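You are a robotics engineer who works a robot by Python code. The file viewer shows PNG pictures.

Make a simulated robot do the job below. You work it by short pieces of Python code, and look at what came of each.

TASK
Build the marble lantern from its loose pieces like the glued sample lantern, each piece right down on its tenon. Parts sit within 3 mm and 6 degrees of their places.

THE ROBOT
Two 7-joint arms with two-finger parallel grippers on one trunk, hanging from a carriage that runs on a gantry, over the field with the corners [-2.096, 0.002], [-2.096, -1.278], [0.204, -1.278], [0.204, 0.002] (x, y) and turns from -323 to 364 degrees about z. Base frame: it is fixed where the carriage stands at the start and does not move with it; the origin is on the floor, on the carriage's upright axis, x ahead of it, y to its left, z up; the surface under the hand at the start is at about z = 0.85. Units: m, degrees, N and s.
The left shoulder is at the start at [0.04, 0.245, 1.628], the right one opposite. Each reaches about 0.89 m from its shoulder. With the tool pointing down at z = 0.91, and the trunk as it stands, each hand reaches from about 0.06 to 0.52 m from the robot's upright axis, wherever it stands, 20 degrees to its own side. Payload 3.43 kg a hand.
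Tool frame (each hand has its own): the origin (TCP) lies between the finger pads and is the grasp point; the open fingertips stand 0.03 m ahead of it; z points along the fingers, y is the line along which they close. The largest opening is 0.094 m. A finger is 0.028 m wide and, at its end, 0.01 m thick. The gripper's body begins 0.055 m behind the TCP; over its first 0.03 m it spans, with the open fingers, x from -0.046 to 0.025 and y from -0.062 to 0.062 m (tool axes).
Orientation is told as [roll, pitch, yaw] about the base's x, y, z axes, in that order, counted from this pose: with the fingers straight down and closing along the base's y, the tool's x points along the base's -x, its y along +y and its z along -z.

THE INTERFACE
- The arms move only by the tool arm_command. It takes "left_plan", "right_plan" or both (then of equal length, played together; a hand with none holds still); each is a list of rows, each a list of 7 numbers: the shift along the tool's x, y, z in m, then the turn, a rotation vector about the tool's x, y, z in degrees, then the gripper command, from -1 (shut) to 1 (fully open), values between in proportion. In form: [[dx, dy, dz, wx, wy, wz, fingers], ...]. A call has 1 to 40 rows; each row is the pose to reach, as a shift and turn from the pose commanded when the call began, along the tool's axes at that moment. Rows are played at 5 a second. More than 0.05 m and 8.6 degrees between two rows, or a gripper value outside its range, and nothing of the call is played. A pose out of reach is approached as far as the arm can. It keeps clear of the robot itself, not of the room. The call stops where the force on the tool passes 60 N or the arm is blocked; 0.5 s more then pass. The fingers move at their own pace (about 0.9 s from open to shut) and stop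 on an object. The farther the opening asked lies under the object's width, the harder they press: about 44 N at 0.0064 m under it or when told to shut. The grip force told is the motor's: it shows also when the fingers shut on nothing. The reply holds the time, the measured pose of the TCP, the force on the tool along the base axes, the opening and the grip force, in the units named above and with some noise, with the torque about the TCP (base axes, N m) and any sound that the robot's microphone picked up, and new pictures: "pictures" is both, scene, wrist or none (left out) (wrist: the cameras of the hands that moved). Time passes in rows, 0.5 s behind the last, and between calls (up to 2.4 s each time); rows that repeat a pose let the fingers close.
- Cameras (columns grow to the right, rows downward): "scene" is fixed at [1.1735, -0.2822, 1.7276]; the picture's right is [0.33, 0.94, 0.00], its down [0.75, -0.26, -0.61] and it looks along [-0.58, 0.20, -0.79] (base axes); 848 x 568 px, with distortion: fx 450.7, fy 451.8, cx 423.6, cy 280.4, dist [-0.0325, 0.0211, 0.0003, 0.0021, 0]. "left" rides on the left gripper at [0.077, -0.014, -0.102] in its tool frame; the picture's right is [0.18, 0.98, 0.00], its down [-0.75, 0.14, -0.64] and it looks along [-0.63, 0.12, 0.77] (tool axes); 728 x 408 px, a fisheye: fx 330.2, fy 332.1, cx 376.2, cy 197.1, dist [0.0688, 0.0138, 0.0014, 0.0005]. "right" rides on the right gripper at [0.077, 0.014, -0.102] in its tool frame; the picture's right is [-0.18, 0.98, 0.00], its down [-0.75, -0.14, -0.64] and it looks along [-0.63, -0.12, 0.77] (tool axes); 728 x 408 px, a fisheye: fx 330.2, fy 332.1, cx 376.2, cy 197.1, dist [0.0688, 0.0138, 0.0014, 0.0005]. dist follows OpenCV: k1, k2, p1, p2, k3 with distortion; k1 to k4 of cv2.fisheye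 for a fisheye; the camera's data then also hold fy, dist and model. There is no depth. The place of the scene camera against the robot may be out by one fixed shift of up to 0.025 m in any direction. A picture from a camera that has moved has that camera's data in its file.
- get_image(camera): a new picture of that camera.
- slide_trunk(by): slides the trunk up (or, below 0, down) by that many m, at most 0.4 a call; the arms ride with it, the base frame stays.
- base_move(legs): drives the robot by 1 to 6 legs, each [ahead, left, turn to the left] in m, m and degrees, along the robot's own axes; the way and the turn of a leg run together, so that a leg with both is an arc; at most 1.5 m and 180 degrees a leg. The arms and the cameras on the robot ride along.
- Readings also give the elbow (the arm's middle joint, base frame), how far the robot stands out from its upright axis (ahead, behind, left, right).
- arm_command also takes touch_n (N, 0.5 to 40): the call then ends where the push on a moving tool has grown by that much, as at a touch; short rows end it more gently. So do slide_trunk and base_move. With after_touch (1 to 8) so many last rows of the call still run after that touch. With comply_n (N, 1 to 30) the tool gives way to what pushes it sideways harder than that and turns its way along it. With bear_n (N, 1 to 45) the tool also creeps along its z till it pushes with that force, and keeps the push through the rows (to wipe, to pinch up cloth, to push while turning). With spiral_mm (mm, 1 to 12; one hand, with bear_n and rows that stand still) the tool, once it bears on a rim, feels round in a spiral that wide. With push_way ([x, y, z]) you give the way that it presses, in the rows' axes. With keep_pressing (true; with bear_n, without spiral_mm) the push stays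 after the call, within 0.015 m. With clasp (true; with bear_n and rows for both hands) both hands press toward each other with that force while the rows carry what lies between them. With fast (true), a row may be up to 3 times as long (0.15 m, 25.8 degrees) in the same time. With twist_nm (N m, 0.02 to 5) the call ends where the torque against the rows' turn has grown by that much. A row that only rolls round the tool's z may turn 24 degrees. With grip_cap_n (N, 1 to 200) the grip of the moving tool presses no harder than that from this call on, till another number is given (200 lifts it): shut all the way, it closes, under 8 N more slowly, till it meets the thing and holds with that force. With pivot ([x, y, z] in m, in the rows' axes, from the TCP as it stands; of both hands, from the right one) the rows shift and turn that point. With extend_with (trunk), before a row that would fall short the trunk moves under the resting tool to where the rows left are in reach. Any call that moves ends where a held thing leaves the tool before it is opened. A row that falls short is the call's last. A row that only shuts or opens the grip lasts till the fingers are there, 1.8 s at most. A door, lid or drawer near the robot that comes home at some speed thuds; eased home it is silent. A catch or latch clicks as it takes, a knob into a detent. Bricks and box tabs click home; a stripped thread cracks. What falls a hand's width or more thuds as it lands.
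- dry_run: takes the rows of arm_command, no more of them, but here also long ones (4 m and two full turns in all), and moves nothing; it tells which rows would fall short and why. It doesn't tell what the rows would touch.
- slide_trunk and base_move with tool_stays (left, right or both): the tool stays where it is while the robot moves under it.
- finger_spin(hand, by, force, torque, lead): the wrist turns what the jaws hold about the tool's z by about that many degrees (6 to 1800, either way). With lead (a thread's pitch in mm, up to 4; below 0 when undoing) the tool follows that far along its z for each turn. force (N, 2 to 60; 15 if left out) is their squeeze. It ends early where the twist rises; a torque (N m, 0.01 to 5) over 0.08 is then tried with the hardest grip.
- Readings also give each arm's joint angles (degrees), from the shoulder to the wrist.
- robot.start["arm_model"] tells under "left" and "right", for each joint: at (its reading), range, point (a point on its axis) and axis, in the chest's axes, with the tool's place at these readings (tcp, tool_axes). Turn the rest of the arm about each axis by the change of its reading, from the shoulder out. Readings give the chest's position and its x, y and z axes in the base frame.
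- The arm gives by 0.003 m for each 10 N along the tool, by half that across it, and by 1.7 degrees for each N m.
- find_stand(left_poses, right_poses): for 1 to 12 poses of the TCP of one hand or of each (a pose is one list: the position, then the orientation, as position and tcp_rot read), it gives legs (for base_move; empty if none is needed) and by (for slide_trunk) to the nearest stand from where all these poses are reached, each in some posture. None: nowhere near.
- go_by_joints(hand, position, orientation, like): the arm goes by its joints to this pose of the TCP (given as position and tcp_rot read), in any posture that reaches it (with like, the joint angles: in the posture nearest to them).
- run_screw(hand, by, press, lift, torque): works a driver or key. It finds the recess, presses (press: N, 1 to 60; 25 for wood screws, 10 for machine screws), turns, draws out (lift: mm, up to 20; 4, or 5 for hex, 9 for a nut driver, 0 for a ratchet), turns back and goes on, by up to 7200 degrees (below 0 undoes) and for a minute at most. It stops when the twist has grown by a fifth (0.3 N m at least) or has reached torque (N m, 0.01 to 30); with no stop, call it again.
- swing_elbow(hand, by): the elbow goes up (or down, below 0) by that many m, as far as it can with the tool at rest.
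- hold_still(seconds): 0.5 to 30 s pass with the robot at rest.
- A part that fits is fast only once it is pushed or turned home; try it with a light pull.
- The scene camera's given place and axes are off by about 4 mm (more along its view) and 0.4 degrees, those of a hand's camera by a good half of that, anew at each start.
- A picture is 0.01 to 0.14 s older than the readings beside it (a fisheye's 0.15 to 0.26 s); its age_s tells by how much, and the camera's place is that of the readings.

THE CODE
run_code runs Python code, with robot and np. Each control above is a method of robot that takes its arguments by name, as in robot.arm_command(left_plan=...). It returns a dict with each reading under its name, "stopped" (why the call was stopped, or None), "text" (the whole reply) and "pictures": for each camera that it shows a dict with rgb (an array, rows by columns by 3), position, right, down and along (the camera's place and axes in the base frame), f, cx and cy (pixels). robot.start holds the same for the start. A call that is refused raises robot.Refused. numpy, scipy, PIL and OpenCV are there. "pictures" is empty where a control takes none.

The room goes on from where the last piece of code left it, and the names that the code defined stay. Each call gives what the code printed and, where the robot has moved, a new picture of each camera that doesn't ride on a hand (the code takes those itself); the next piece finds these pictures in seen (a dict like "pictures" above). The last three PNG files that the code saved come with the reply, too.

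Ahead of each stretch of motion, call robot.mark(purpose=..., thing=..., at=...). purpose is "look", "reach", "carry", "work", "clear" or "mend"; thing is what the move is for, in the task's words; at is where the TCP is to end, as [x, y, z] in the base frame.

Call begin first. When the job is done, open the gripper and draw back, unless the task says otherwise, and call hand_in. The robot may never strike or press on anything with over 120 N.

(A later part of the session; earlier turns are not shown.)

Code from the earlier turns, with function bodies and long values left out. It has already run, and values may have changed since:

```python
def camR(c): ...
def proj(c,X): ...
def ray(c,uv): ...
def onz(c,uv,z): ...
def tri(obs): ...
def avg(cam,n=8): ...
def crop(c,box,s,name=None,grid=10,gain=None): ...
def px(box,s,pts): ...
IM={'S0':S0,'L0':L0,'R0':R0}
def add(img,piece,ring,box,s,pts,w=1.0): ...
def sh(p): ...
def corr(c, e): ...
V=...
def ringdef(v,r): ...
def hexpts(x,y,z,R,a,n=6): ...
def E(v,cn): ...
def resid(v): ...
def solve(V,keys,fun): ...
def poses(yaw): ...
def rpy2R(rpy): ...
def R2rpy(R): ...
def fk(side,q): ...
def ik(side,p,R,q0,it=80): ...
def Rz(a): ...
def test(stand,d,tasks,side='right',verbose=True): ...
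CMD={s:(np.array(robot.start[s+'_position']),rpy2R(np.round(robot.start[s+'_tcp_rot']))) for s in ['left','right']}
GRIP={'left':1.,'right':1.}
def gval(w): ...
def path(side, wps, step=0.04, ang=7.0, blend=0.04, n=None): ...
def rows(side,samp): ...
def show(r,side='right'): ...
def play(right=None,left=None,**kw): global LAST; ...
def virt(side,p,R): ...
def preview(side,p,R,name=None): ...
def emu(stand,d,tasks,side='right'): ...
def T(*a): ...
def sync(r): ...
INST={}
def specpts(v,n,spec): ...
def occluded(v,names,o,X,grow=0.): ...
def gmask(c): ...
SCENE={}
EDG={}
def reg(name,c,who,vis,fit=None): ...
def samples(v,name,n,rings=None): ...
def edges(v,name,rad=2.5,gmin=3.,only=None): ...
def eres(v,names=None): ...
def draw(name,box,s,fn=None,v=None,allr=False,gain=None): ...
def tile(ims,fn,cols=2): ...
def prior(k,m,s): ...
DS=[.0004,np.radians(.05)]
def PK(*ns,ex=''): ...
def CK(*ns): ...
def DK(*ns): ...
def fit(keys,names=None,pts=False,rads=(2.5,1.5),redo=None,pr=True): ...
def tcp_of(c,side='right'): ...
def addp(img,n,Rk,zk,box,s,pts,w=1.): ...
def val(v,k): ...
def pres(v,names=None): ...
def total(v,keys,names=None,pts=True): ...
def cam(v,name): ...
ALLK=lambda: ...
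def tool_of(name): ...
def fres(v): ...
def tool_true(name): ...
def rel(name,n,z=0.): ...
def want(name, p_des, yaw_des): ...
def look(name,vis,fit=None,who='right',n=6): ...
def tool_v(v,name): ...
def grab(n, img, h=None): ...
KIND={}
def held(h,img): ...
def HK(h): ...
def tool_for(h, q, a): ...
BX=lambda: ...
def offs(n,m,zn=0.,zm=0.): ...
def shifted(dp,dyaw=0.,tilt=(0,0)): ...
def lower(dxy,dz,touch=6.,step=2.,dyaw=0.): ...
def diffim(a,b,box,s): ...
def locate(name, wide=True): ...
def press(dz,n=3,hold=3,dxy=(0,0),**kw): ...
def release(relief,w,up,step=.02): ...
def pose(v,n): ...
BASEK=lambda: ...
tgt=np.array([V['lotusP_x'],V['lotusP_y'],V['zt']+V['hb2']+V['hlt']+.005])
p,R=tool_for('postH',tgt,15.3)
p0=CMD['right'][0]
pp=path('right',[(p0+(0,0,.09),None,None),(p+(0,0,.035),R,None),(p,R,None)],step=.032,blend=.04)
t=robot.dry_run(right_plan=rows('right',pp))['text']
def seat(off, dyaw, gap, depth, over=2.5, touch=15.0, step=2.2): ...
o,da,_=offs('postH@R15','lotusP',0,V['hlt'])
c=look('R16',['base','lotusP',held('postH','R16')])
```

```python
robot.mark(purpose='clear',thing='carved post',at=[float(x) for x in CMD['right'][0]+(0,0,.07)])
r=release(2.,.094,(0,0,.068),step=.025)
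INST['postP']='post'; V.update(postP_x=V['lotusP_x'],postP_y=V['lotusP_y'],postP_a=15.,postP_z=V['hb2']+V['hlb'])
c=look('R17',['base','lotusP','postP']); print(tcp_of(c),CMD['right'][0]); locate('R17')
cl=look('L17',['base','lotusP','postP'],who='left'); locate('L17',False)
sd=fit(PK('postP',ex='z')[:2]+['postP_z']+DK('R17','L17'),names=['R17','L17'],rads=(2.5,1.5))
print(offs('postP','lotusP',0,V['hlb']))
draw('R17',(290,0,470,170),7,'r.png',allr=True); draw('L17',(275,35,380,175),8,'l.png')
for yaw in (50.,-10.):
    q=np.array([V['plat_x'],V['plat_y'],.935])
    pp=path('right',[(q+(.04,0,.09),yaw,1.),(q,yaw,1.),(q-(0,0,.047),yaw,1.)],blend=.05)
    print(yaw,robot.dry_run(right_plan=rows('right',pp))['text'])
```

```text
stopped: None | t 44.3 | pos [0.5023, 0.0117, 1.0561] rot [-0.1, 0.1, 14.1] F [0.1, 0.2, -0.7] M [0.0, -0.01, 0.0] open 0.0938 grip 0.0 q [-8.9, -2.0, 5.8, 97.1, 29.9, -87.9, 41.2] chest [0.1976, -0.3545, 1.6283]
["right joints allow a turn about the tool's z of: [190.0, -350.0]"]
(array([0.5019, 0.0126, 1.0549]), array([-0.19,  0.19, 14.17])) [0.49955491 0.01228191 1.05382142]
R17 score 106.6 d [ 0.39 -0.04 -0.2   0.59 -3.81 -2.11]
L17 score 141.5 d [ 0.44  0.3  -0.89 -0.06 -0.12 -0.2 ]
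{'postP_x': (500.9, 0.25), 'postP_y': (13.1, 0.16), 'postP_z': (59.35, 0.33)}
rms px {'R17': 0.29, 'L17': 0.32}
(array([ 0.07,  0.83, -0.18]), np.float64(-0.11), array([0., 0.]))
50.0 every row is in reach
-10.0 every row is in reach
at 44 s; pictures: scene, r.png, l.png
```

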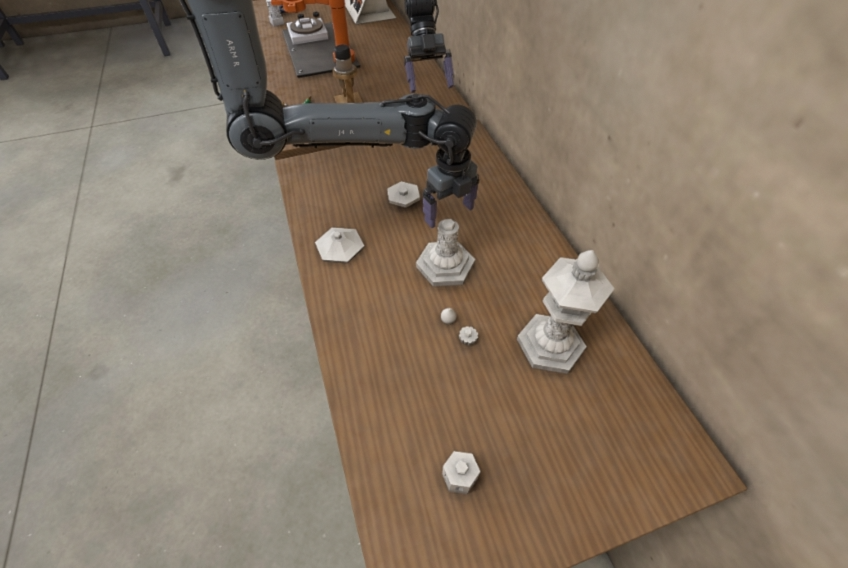

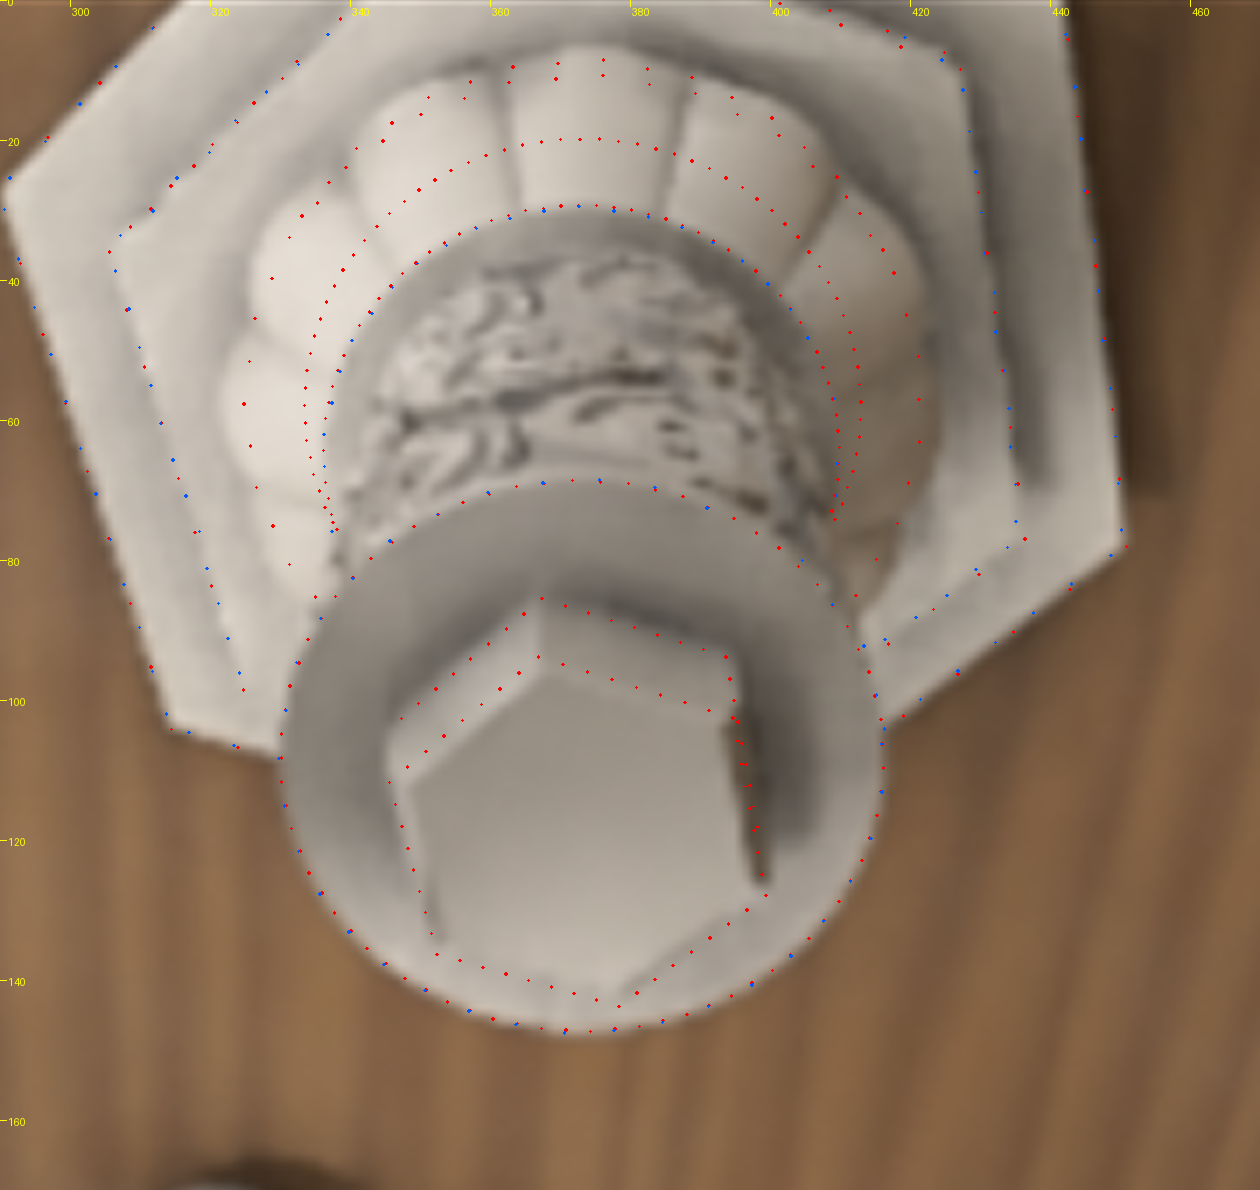

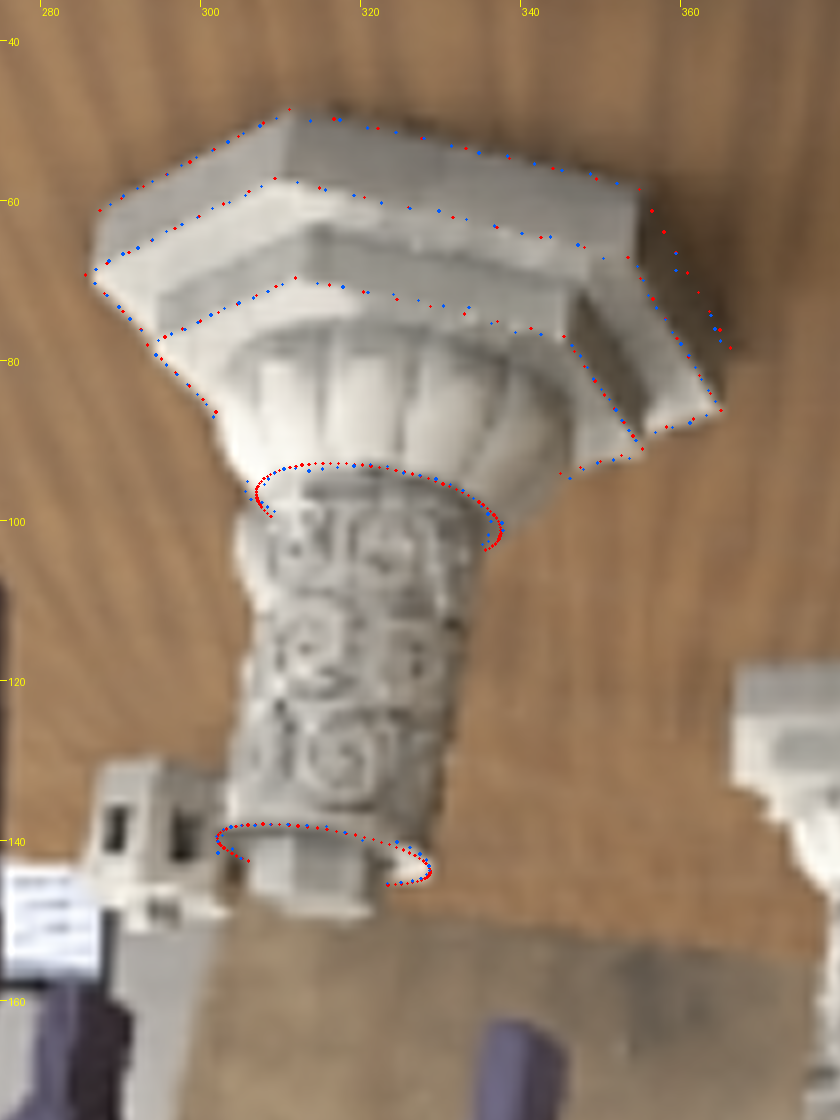

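```python
robot.mark(purpose='reach',thing='hexagonal platform',at=[float(V['plat_x']),float(V['plat_y']),.8885])
q=np.array([V['plat_x']-.001,V['plat_y'],.93])
r=play(right=path('right',[(q+(.02,0,.10),50.,1.),(q,50.,1.)],blend=.07))
c=look('R18',['plat','base']); print(tcp_of(c),CMD['right'][0]); locate('R18')
print(rel('R18','plat',V['hpl']))
draw('R18',(100,0,600,280),3.5,'r.png',allr=True)
```

```text
stopped: None | t 46.8 | pos [0.2326, -0.0163, 0.929] rot [0.0, -0.1, 50.1] F [0.2, 0.0, 0.1] M [0.03, 0.0, 0.01] open 0.0938 grip 0.0 q [-1.6, -8.7, -26.4, 63.3, 20.1, -64.3, 49.3] chest [0.1976, -0.3545, 1.6285]
["right joints allow a turn about the tool's z of: [0.0, -360.0]"]
(array([ 0.2333, -0.0146,  0.9288]), array([ 4.000e-02, -2.000e-02,  5.025e+01])) [ 0.23247457 -0.01571277  0.93      ]
R18 score 75.5 d [-0.75  4.02 -3.11  0.11  0.02 -0.02]
(array([ -1.12,  -1.25, -57.38]), np.float64(-0.23), array([ 4.000e-02, -2.000e-02,  5.025e+01]))
at 47 s; pictures: scene, r.png
```

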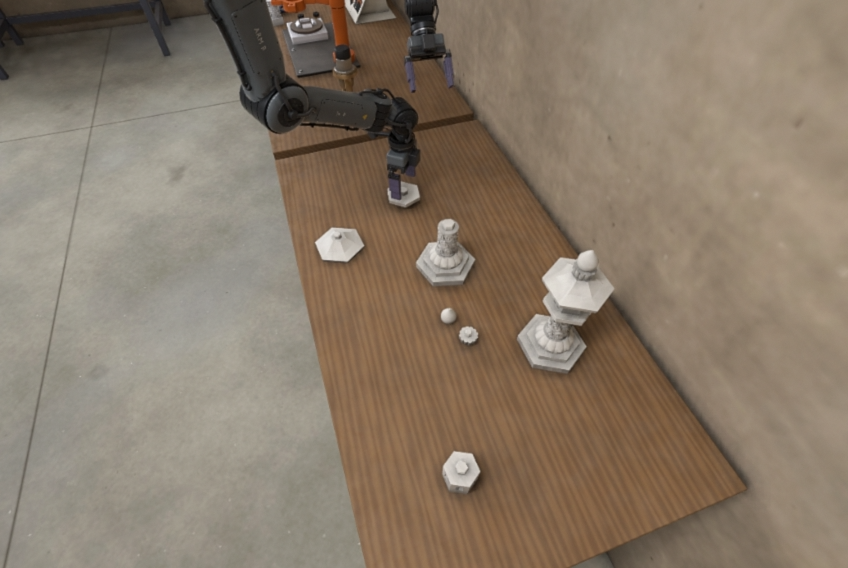

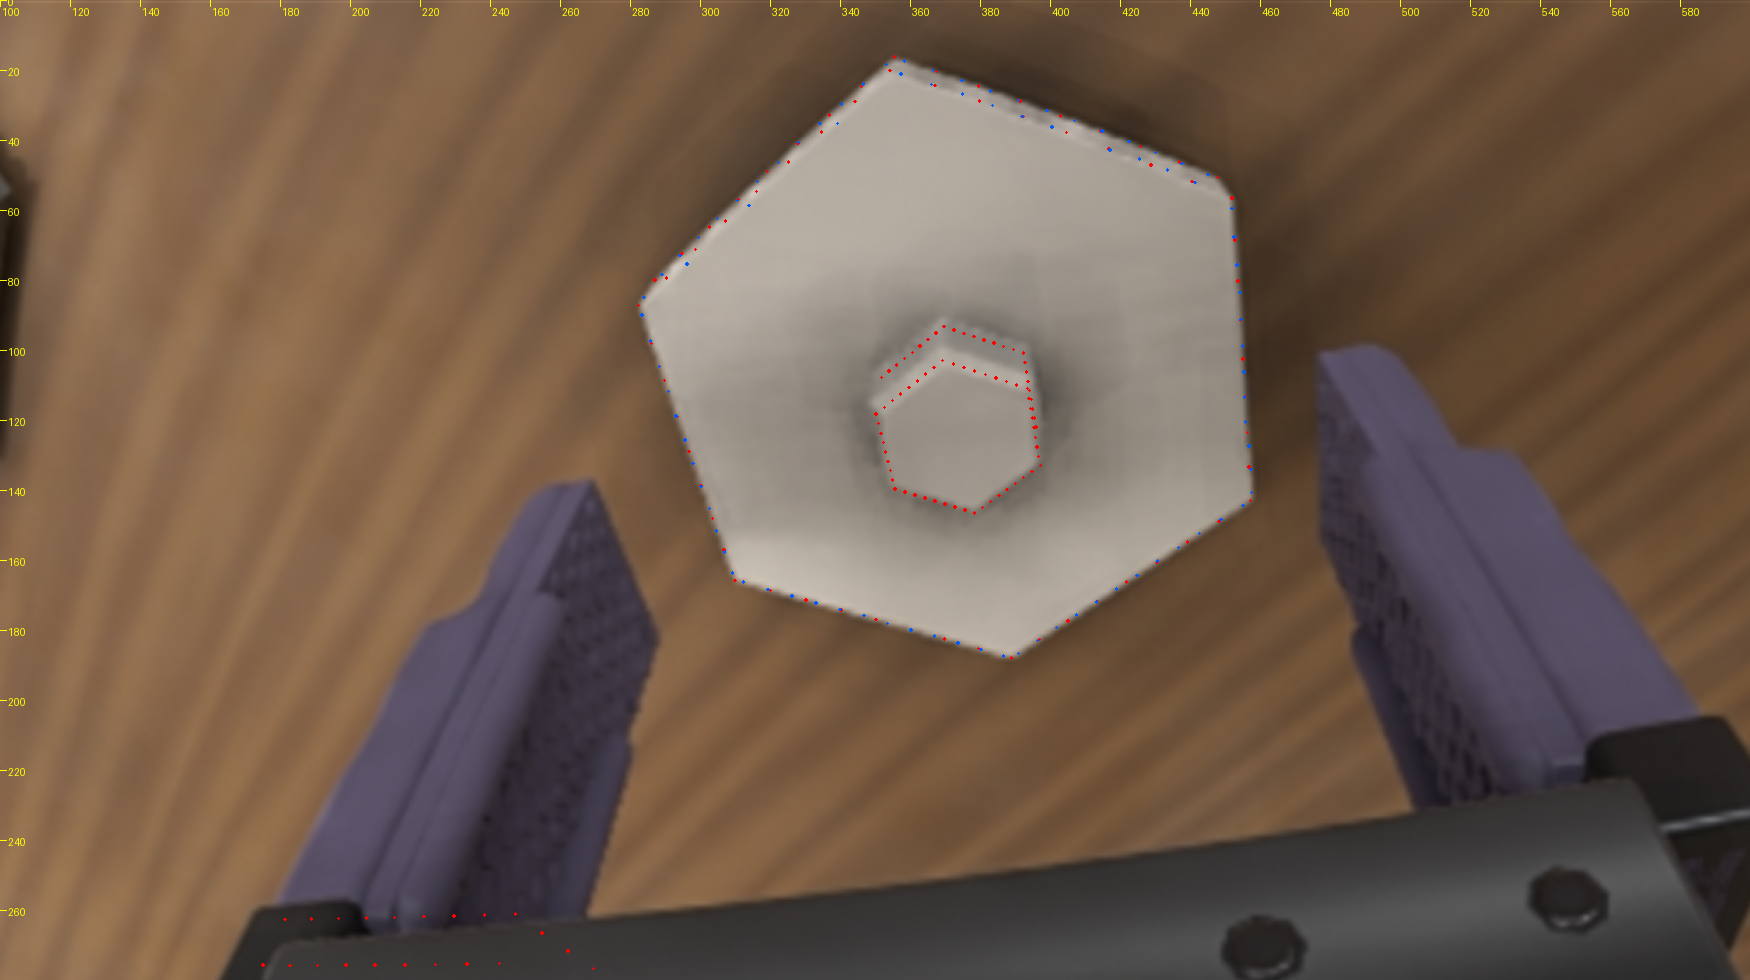

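```python
c=look('R19',['plat']); print(tcp_of(c),c['age_s']); locate('R19'); print(rel('R19','plat',V['hpl']))
for i in range(3):
    g=robot.get_image(camera='right'); print(g['text'],g['pictures']['right']['age_s'],g['pictures']['right']['position'])
diffim(IM['R18'],IM['R19'],(260,0,500,200),6).save('r.png')
```

```text
(array([ 0.2333, -0.0146,  0.9288]), array([ 4.000e-02, -2.000e-02,  5.025e+01])) 0.2
R19 score 75.7 d [-0.75  4.02 -3.12  0.11  0.02 -0.03]
(array([ -1.12,  -1.24, -57.38]), np.float64(-0.23), array([ 4.000e-02, -2.000e-02,  5.025e+01]))
taken 0.2 [ 0.1733 -0.0649  1.0308]
taken 0.2 [ 0.1733 -0.0649  1.0308]
taken 0.2 [ 0.1733 -0.0649  1.0308]
at 47 s; pictures: r.png
```

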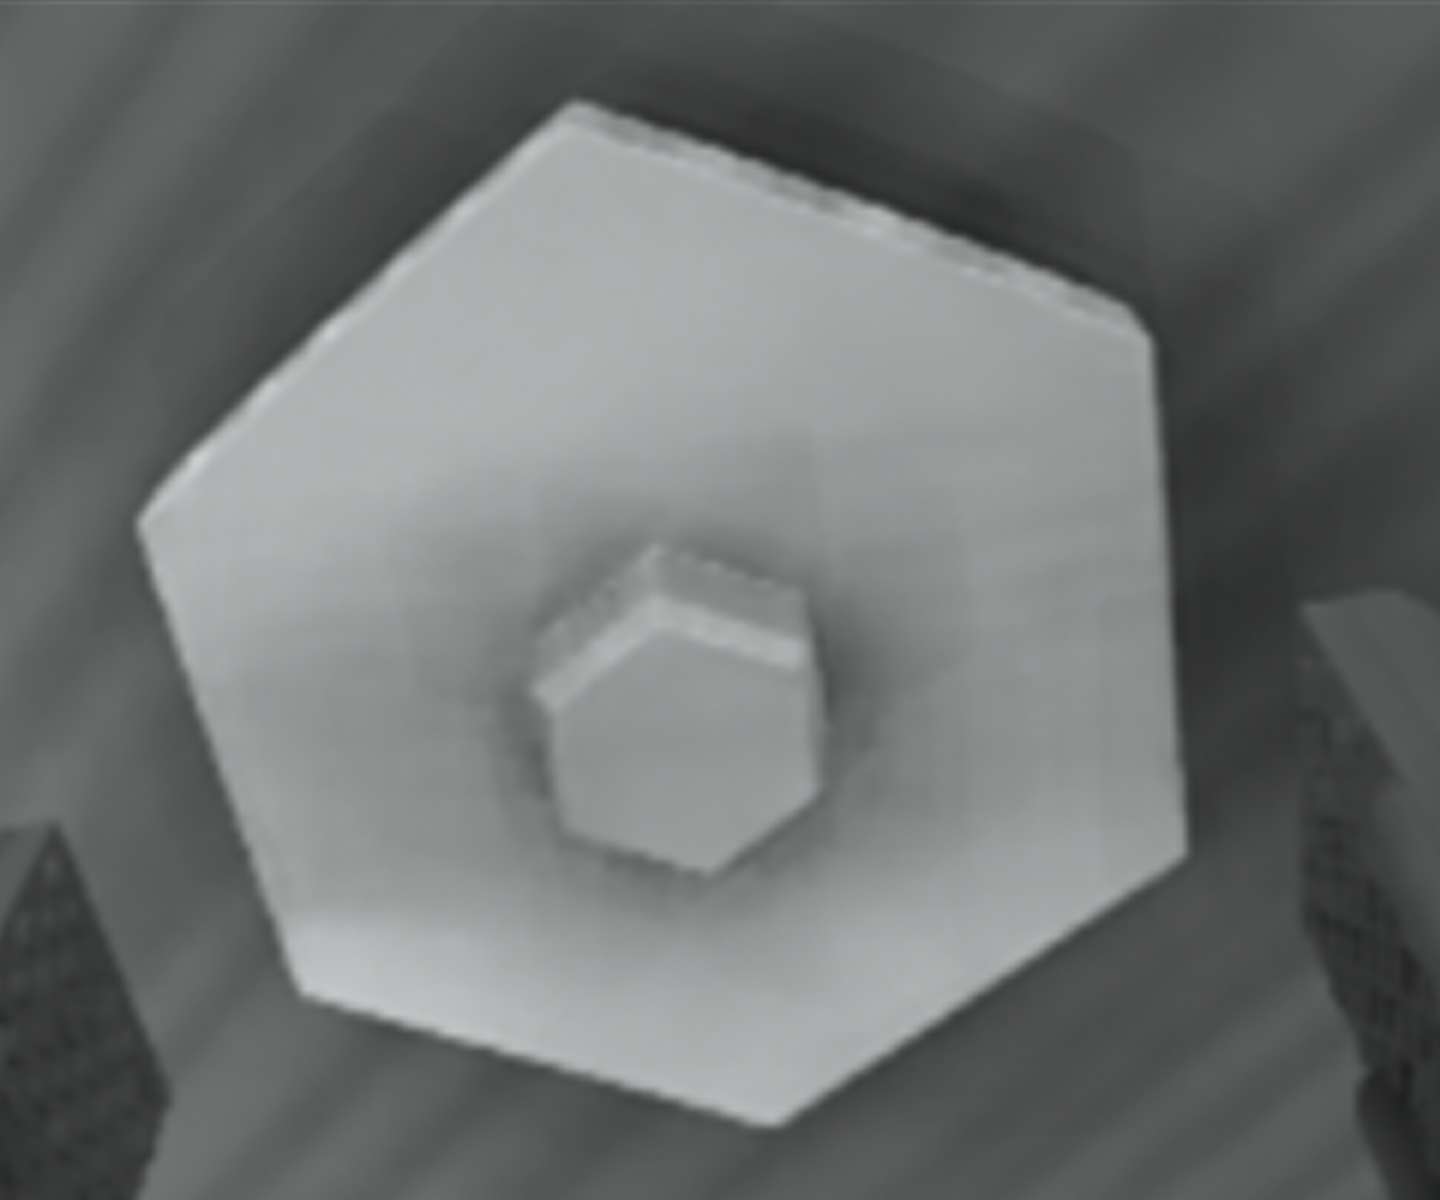

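```python
r=robot.hold_still(seconds=.5); show(r)
c=look('R19',['plat']); print(tcp_of(c),c['age_s']); locate('R19'); print(rel('R19','plat',V['hpl']))
diffim(IM['R18'],IM['R19'],(260,0,500,200),4).save('r.png')
```

```text
stopped: None | t 47.3 | pos [0.2328, -0.0164, 0.9295] rot [0.1, -0.1, 50.1] F [0.5, 0.5, 0.8] M [0.0, 0.0, 0.0] open 0.0938 grip 0.1 q [-1.7, -8.7, -26.4, 63.5, 20.1, -64.3, 49.3] chest [0.1976, -0.3545, 1.6285]
(array([ 0.2335, -0.0147,  0.9292]), array([ 9.000e-02, -1.000e-02,  5.021e+01])) 0.174
R19 score 75.3 d [-0.48  0.65 -0.5   0.01 -0.06  0.22]
(array([ -0.49,  -0.8 , -53.59]), np.float64(-0.2), array([ 9.000e-02, -1.000e-02,  5.022e+01]))
at 47 s; pictures: scene, r.png
```

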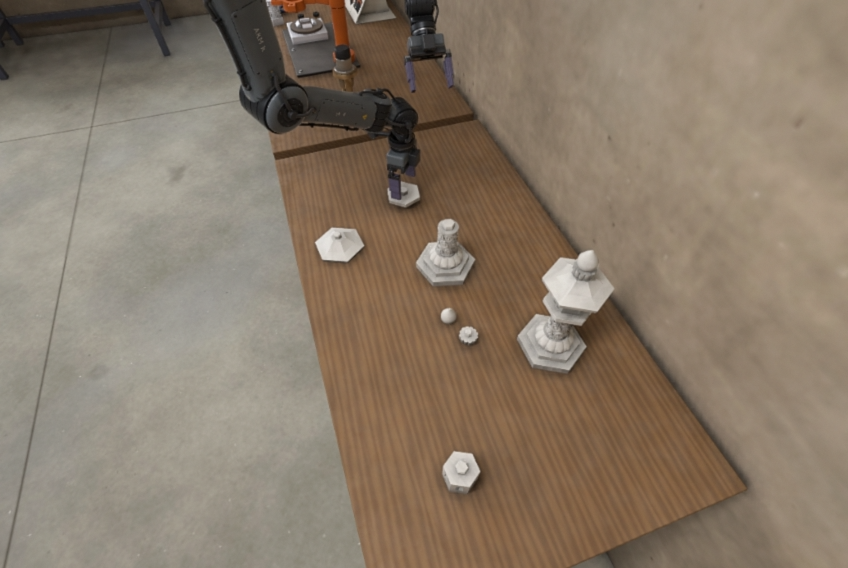

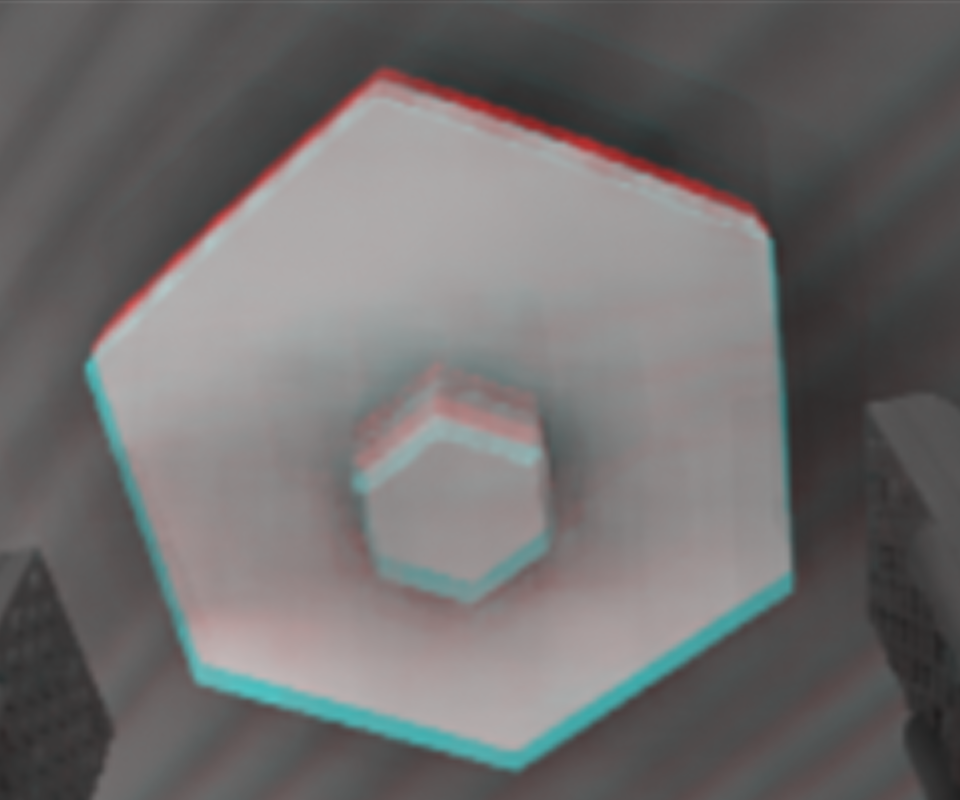

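```python
SCENE.pop('R18'); [EDG.pop(k) for k in list(EDG) if k[0]=='R18']
_path=path
def path(side,wps,settle=1,**kw):
    sm=_path(side,wps,**kw); return sm+[sm[-1]]*settle
p,R=want('R19',(V['plat_x'],V['plat_y'],V['zt']+V['hpl']+.012),V['plat_a'])
r=play(right=path('right',[(p,R,1.)],step=.014))
c=look('R20',['plat']); print(tcp_of(c),CMD['right'][0]); locate('R20'); o=rel('R20','plat',V['hpl']); print(o)
lat=-np.sin(np.radians(50))*o[0][0]+np.cos(np.radians(50))*o[0][1]; print('across',lat)
if abs(lat)<1.5 and np.abs(r['right_ft_force']).max()<3:
    r=play(right=[(*CMD['right'],-1.)]); grab('plat','R20')
    c=look('R21',[held('platH','R21')]); sd=fit(HK('platH'),names=['R21'],rads=(4,2.5,1.5))
    draw('R21',(230,20,520,250),5,'r.png',allr=True)
else: draw('R20',(230,20,520,250),5,'r.png',allr=True)
```

```text
stopped: None | t 48.7 | pos [0.233, -0.0166, 0.8882] rot [0.1, -0.1, 50.1] F [-0.3, -0.5, -0.4] M [-0.01, -0.02, 0.0] open 0.0938 grip 0.1 q [2.9, -10.1, -24.4, 50.3, 14.5, -56.2, 54.2] chest [0.1976, -0.3545, 1.6283]
["right joints allow a turn about the tool's z of: [0.0, -360.0]"]
(array([ 0.2338, -0.0154,  0.8896]), array([ 0.13, -0.14, 50.17])) [ 0.23198928 -0.01651019  0.88840934]
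R20 score 65.7 d [-0.64 -0.92  0.27 -0.22 -0.02  0.26]
(array([ -0.27,   0.53, -12.32]), np.float64(-0.16), array([ 0.12, -0.12, 50.18]))
across 0.54750943277599
stopped: None | t 49.9 | pos [0.2333, -0.0166, 0.8881] rot [0.1, -0.1, 49.7] F [-0.1, 0.0, -0.3] M [-0.04, 0.01, -0.02] open 0.086 grip 43.8 q [2.9, -10.2, -24.3, 50.3, 14.7, -56.2, 54.3] chest [0.1976, -0.3545, 1.6283]
["right joints allow a turn about the tool's z of: [0.0, -360.0]"]
platH [  0.15   0.46 -38.25] -0.16 [-0.12  0.12  0.  ]
{'platH_x': (-0.67, 0.12), 'platH_y': (0.02, 0.09), 'platH_z': (-38.58, 0.17), 'platH_a': (0.07, 0.15), 'platH_tx': (-2.12, 2.88), 'platH_ty': (1.1, 3.13)}
rms px {'R21': 0.22}
at 50 s; pictures: scene, r.png
```

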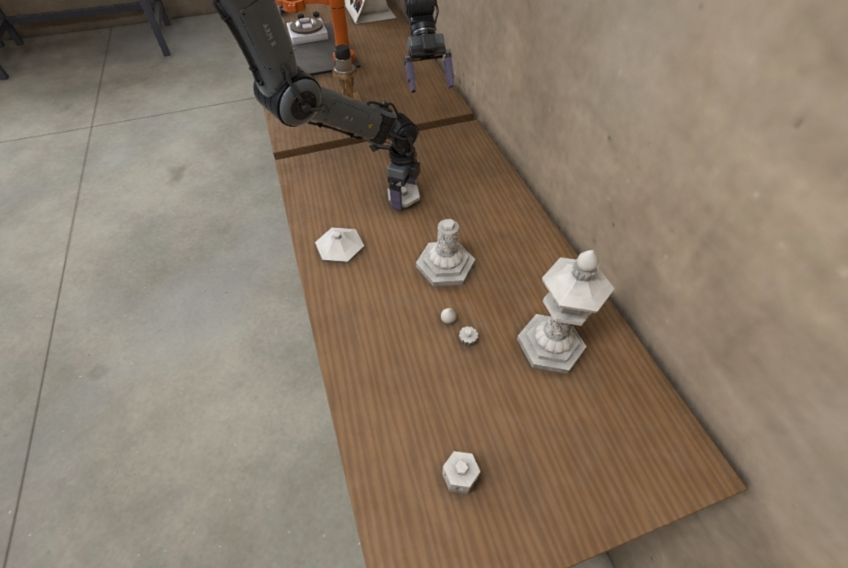

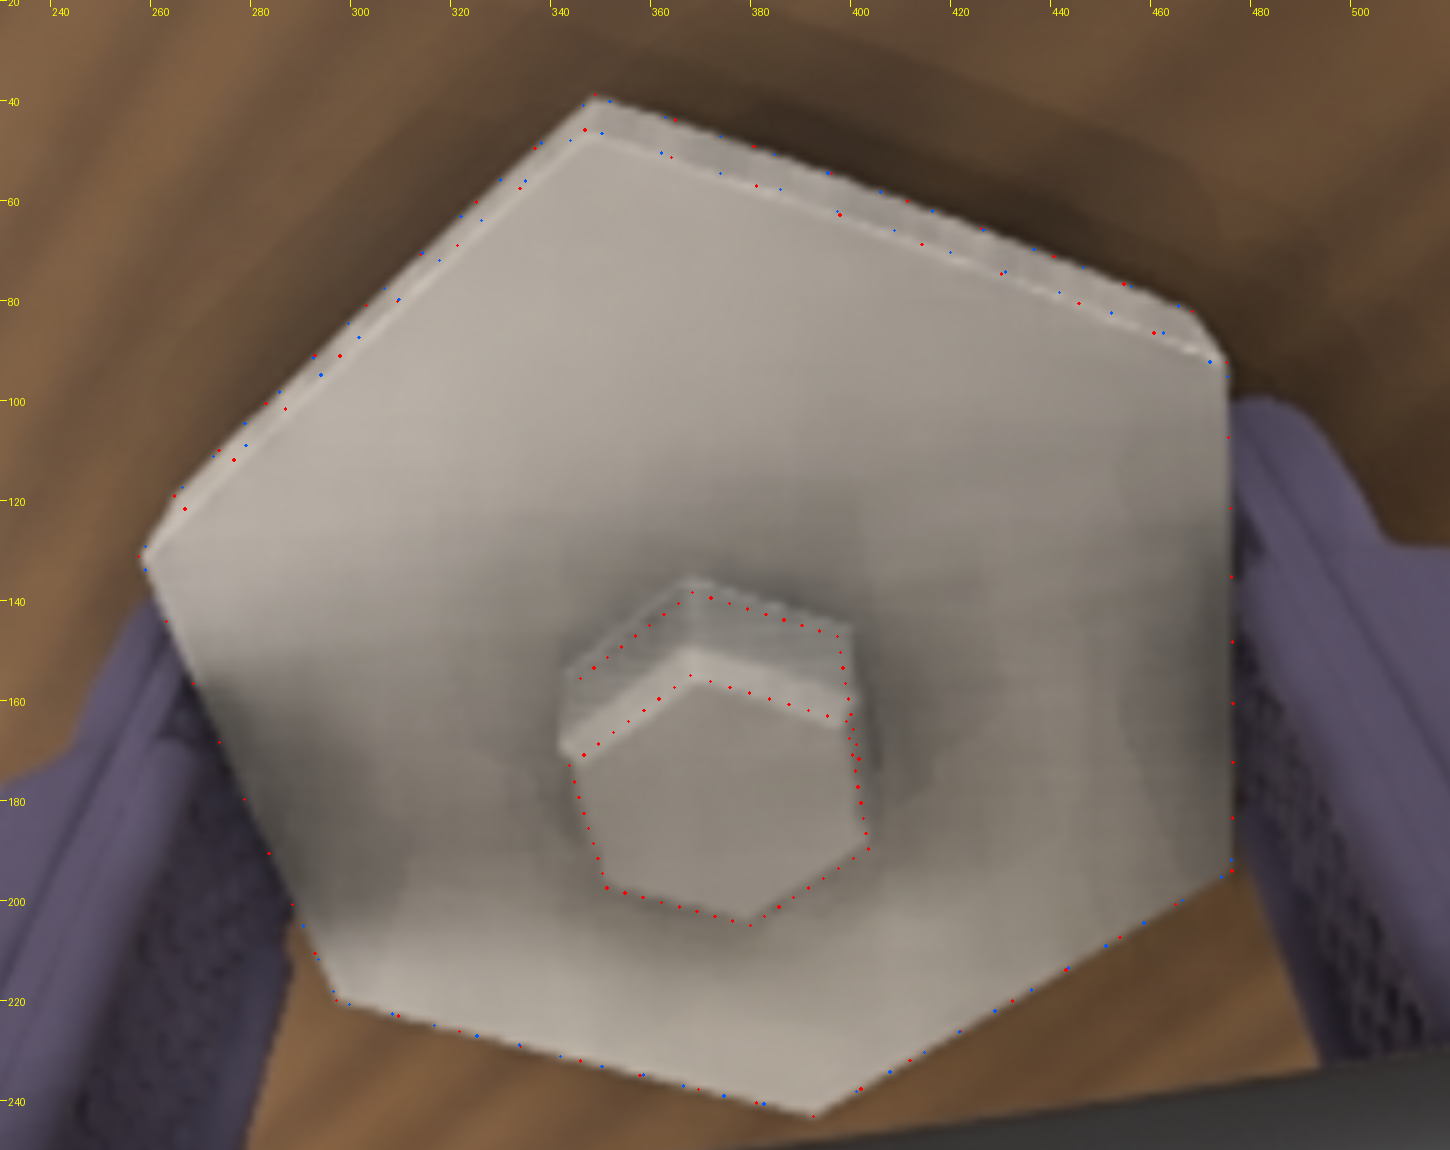

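```python
def carry(h,tgt,yaw,vias,what,depth,bias=(2.5,-.5,1.8),top=.03,step=.032):
    p,R=tool_for(h,tgt,yaw); print(np.round(p,4),np.round(R2rpy(R),2))
    robot.mark(purpose='carry',thing=what,at=[float(x) for x in p-(0,0,depth)])
    p=p-np.array(bias)/1000
    pp=path('right',[(v,Rv if not isinstance(Rv,str) else R,None) for v,Rv in vias]+[(p+(0,0,top),R,None),(p,R,None)],step=step,blend=.05)
    t=robot.dry_run(right_plan=rows('right',pp))['text']; print(t,len(pp)); assert 'every' in t
    return play(right=pp)
tgt=np.array([V['postP_x'],V['postP_y']-.0005,V['zt']+V['postP_z']+V['hpt']+.006])
p0=CMD['right'][0]
r=carry('platH',tgt,15.2,[(p0+(0,0,.09),None),((.39,0,1.08),'t')],'hexagonal platform onto the post',.018)
c=look('R22',['base','lotusP','postP',held('platH','R22')]); print(tcp_of(c),CMD['right'][0]); locate('R22')
print(offs('platH@R22','postP',0,V['hpt']))
cl=look('L22',['base','lotusP','postP','platH@R22'],['base','lotusP','postP'],who='left'); locate('L22',False)
draw('R22',(230,0,520,250),4.5,'r.png'); draw('L22',(260,35,380,195),7,'l.png',allr=True)
```

```text
[0.5015 0.0127 1.0465] [ 0.12 -0.06 15.13]
every row is in reach 16
stopped: None | t 53.3 | pos [0.501, 0.0123, 1.0461] rot [0.2, 0.0, 15.4] F [0.1, -0.3, -2.8] M [0.0, 0.0, 0.01] open 0.086 grip 44.2 q [-9.0, -3.2, 7.7, 95.8, 25.2, -85.8, 42.5] chest [0.1976, -0.3546, 1.6287]
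["right joints allow a turn about the tool's z of: [110.0, -350.0]"]
(array([0.5031, 0.0129, 1.0457]), array([ 0.16, -0.  , 15.47])) [0.49903064 0.01316258 1.04471008]
R22 score 101.7 d [ 1.63 -1.12 -2.61  0.02  0.09 -0.09]
(array([-1.16,  1.16,  6.45]), np.float64(0.53), array([ 0.07, -0.02]))
L22 score 141.6 d [ 0.96  0.15 -0.81 -0.15 -0.13 -0.09]
at 53 s; pictures: scene, r.png, l.png
```

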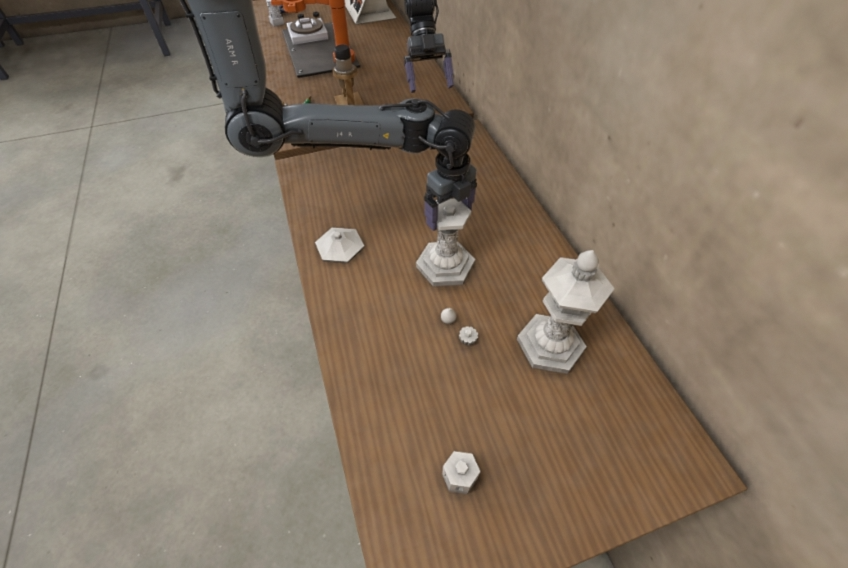

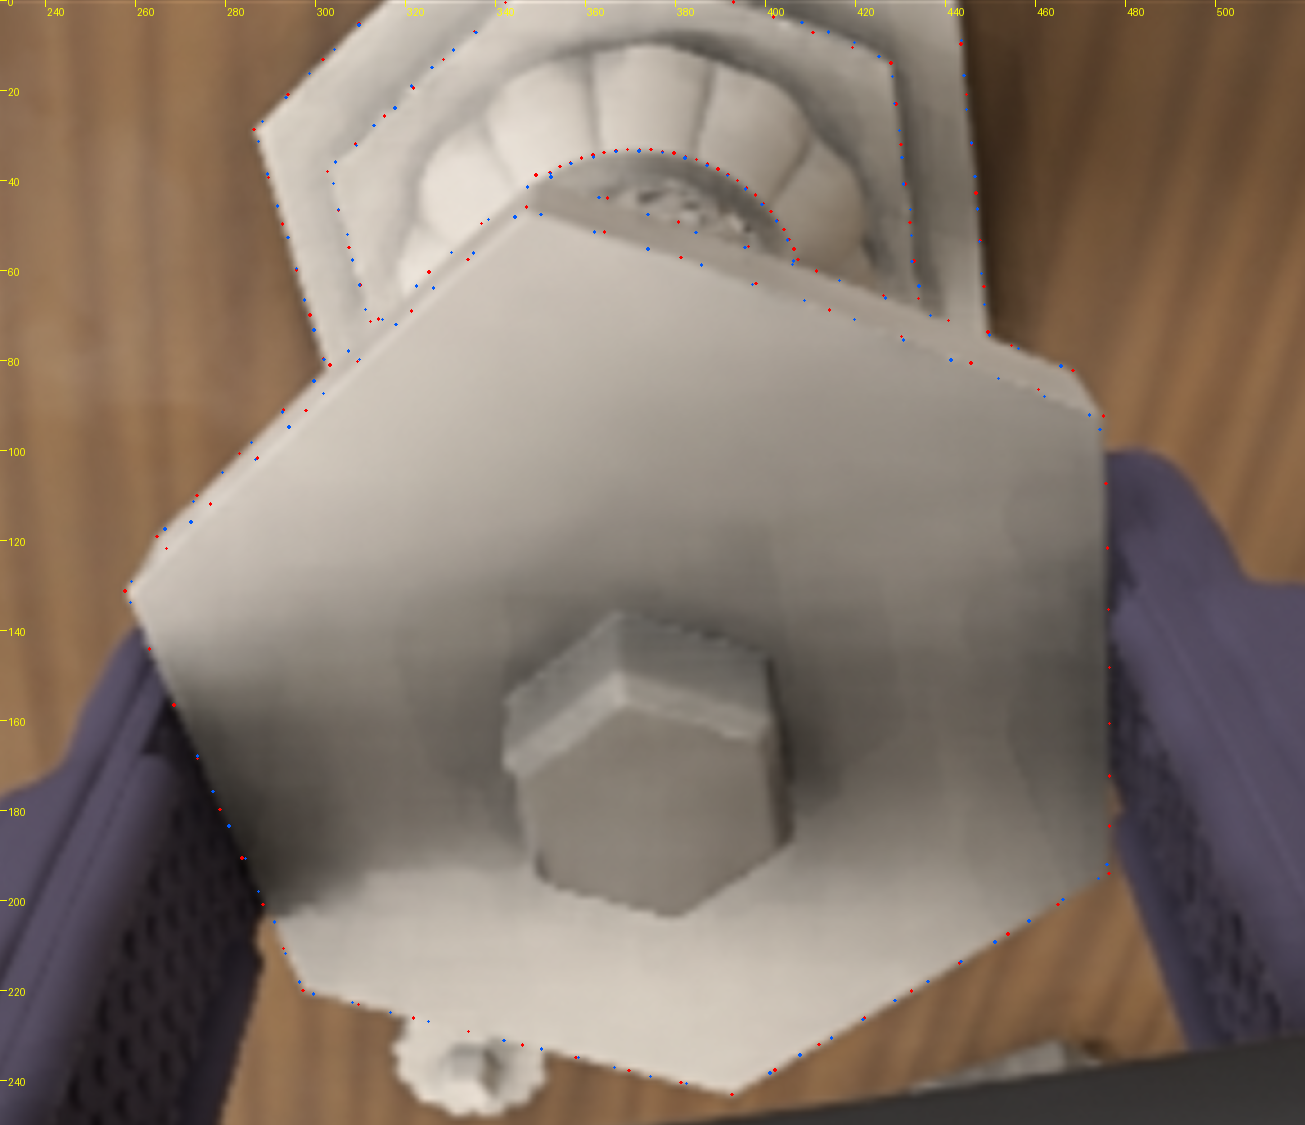

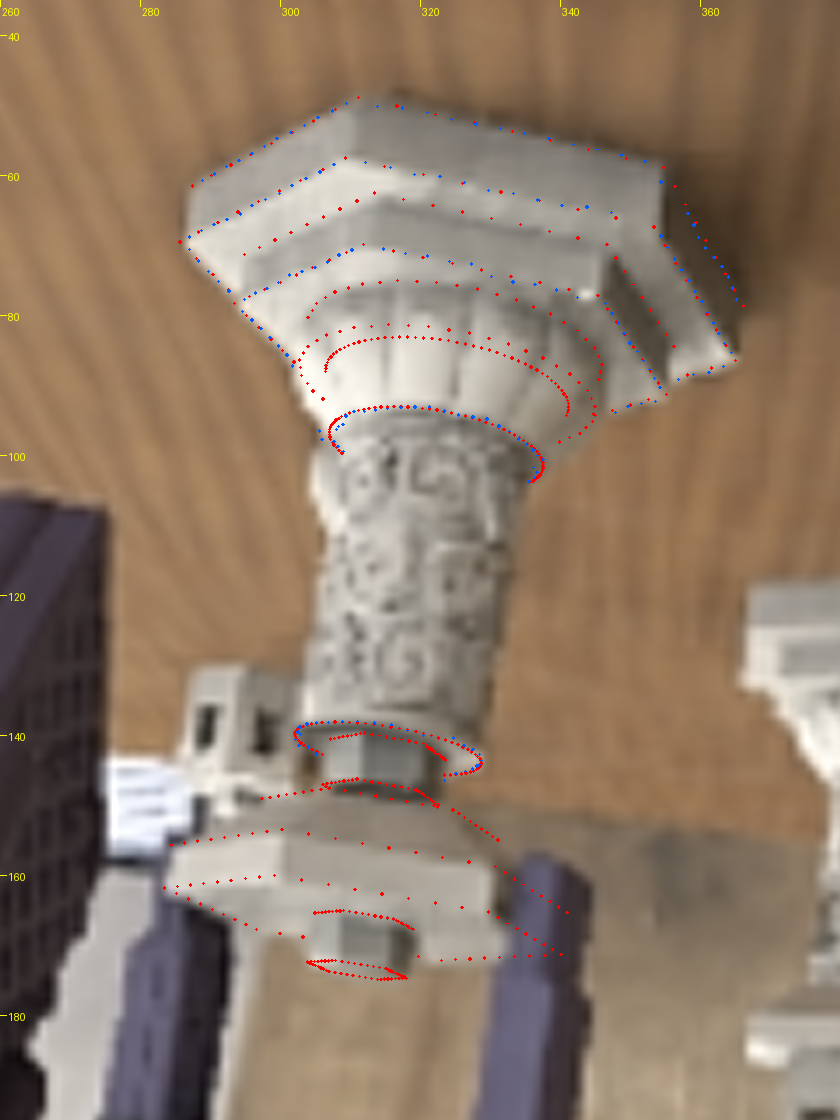

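```python
SCENE['L22']=(SCENE['L22'][0],['base','lotusP','postP','platH@R22'])
cs=look('S22',['base','lotusP','postP','platH@R22'],['base','platH@R22'],who='scene',n=10)
d0=DS[0]; DS[0]=.0015
sd=fit(DK('R22','L22','R17','L17')+['postP_x','postP_y','postP_z'],names=['R22','L22','R17','L17'],rads=(1.5,1.5)); DS[0]=d0
print(offs('platH@R22','postP',0,V['hpt']),{n:np.round([V[k]*1000 for k in DK(n)],1) for n in ['R22','L22','R17','L17']})
def solo(h,img,names):
    # pose of the held piece from the other cameras alone
    q,Q=pose(V,h+'@'+img); INST['tmp']=KIND[h]; V.update(tmp_x=q[0],tmp_y=q[1],tmp_z=q[2]-V['zt'],tmp_a=np.degrees(np.arctan2(Q[1,0],Q[0,0])))
    old={n:SCENE[n] for n in names}; sv={k:EDG.pop(k) for k in list(EDG) if k[0] in names}
    for n in names: SCENE[n]=([m if m!=h+'@'+img else 'tmp' for m in SCENE[n][0]],['tmp'])
    sd=fit(PK('tmp',ex='z'),names=names,rads=(2,1.5)); print('others minus right camera, mm',np.round((pose(V,'tmp')[0]-q)*1000,2))
    for n in names: EDG.pop((n,'tmp'),None)
    SCENE.update(old); EDG.update(sv)
solo('platH','R22',['L22','S22'])
tile([draw('L22',(275,125,350,185),12),draw('S22',(415,190,490,290),9)],'l.png')
```

```text
{'postP_x': (501.0, 0.24), 'postP_y': (13.12, 0.15), 'postP_z': (59.09, 0.27)}
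rms px {'R22': 0.34, 'L22': 0.31, 'R17': 0.3, 'L17': 0.31}
(array([-1.3 ,  1.11,  7.1 ]), np.float64(0.53), array([ 0.07, -0.02])) {'R22': array([ 1.6, -0.9, -2.9, -0.1,  0.1, -0.1]), 'L22': array([ 0.6, -0.3,  0.2, -0.1, -0.2, -0.1]), 'R17': array([ 1.7, -0. ,  0. ,  0.4, -0.2, -0.2]), 'L17': array([ 0.5, -0.2, -0.1, -0.1, -0.2, -0. ])}
{'tmp_x': (501.54, 0.47), 'tmp_y': (11.99, 0.64), 'tmp_a': (14.71, 1.49), 'tmp_z': (158.13, 0.19)}
rms px {'L22': 0.35, 'S22': 0.44}
others minus right camera, mm [ 1.85 -2.25 -0.15]
at 53 s; pictures: l.png
```

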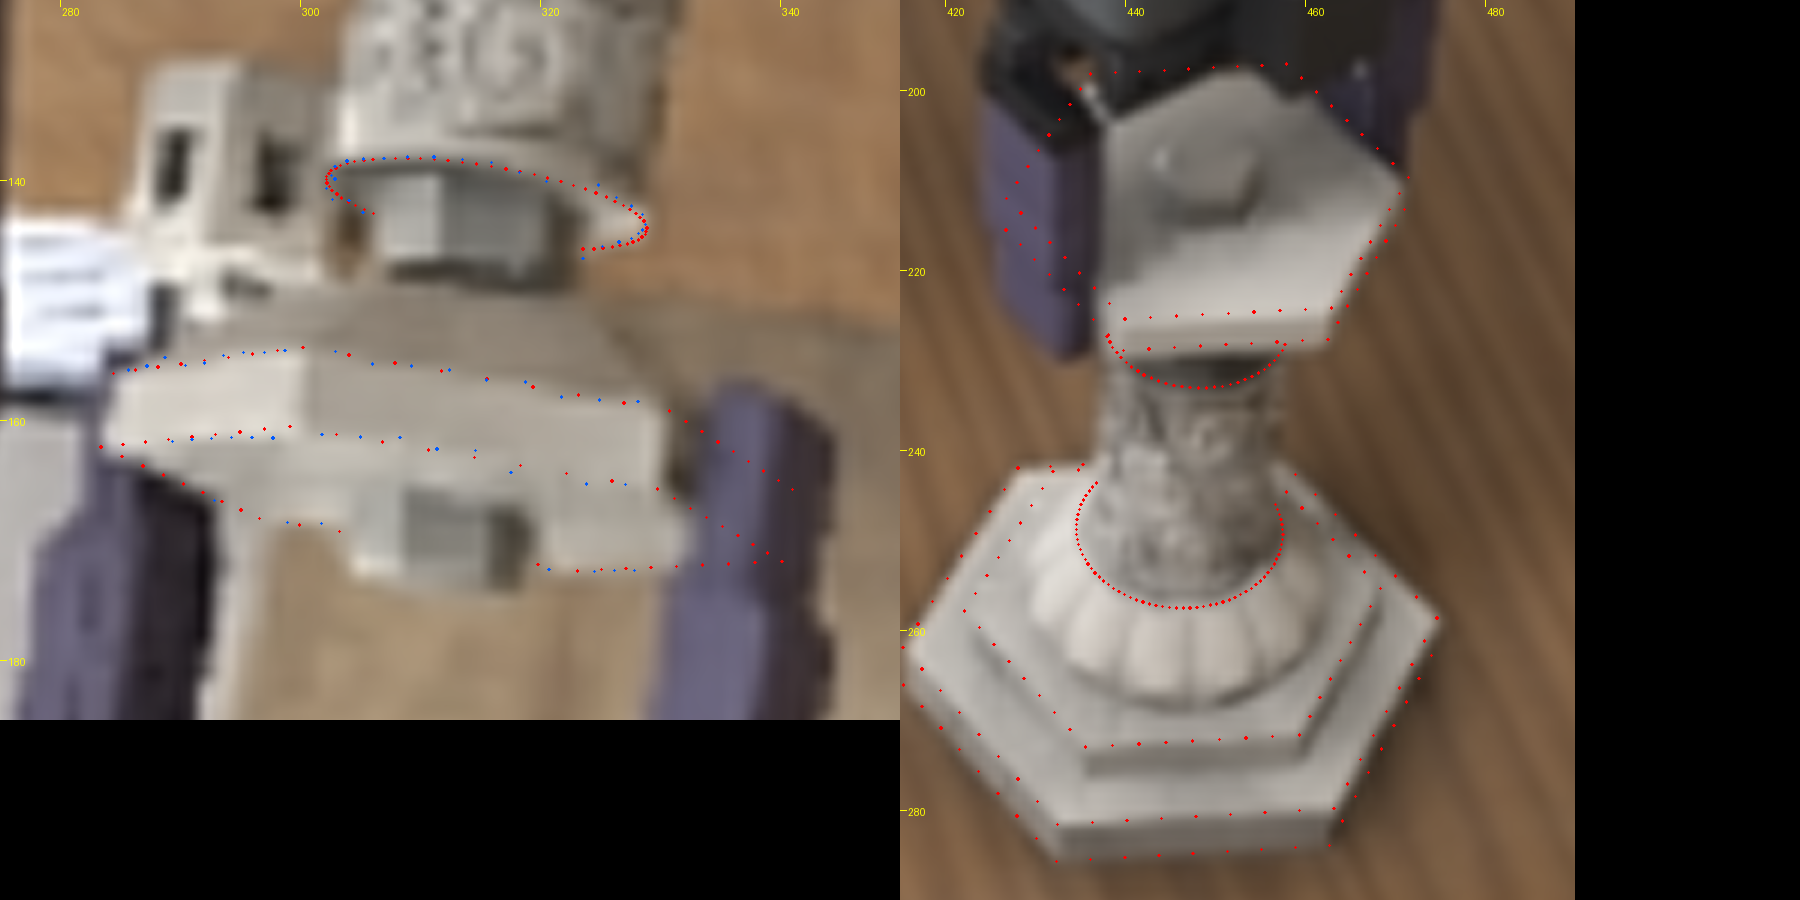

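```python
def seat(off,dyaw,gap,depth,over=2.,touch=13.,step=2.2):
    p0,R0_=CMD['right']; R=Rz(-dyaw)@R0_; g=GRIP['right']; xy=-np.array(off[:2]); tot=gap+depth+over
    z1=max(0.,gap-3.); zs=[z1]+list(np.linspace(z1,tot,int(np.ceil((tot-z1)/step))+1)[1:])+[tot]*3
    lean=lambda z: np.array([-.15,-.45])*max(0.,z-gap-depth)   # the arm yields toward +y as it presses
    sm=[(p0+np.array([xy[0]*.7,xy[1]*.7,-z1*.5])/1000,R,g)]+[(p0+np.array([*(xy+lean(z)),-z])/1000,R,g) for z in zs]
    return play(right=sm,touch_n=touch)
r=seat((-.7,.9),.3,7.0,11.6)
c=look('R23',['base','lotusP','postP',held('platH','R23')]); print(tcp_of(c),CMD['right'][0]); locate('R23')
print(offs('platH@R23','postP',0,V['hpo']))
cl=look('L23',['base','lotusP','postP','platH@R23'],['base','lotusP'],who='left'); locate('L23',False)
draw('R23',(230,0,520,250),3.5,'r.png'); tile([draw('L23',(260,35,380,195),7),crop(cl,(260,35,380,195),7)],'l.png')
```

```text
stopped: None | t 56.1 | pos [0.5017, 0.0116, 1.0285] rot [0.1, 0.0, 14.9] F [-0.4, -0.1, 5.1] M [-0.08, -0.07, 0.02] open 0.086 grip 43.6 q [-8.4, -4.4, 9.0, 92.6, 24.7, -82.8, 42.2] chest [0.1977, -0.3544, 1.6288]
["right joints allow a turn about the tool's z of: [80.0, -350.0]"]
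(array([0.5026, 0.0123, 1.0284]), array([ 0.07,  0.06, 14.89])) [0.49943064 0.01136258 1.02411008]
R23 score 97.3 d [ 0.37 -0.56 -0.36  0.08  0.06 -0.06]
(array([ 0.19, -0.58, -0.2 ]), np.float64(-0.04), array([0.1 , 0.08]))
L23 score 119.1 d [ 0.51 -1.19  0.54 -0.21 -0.17  0.03]
at 56 s; pictures: scene, r.png, l.png
```

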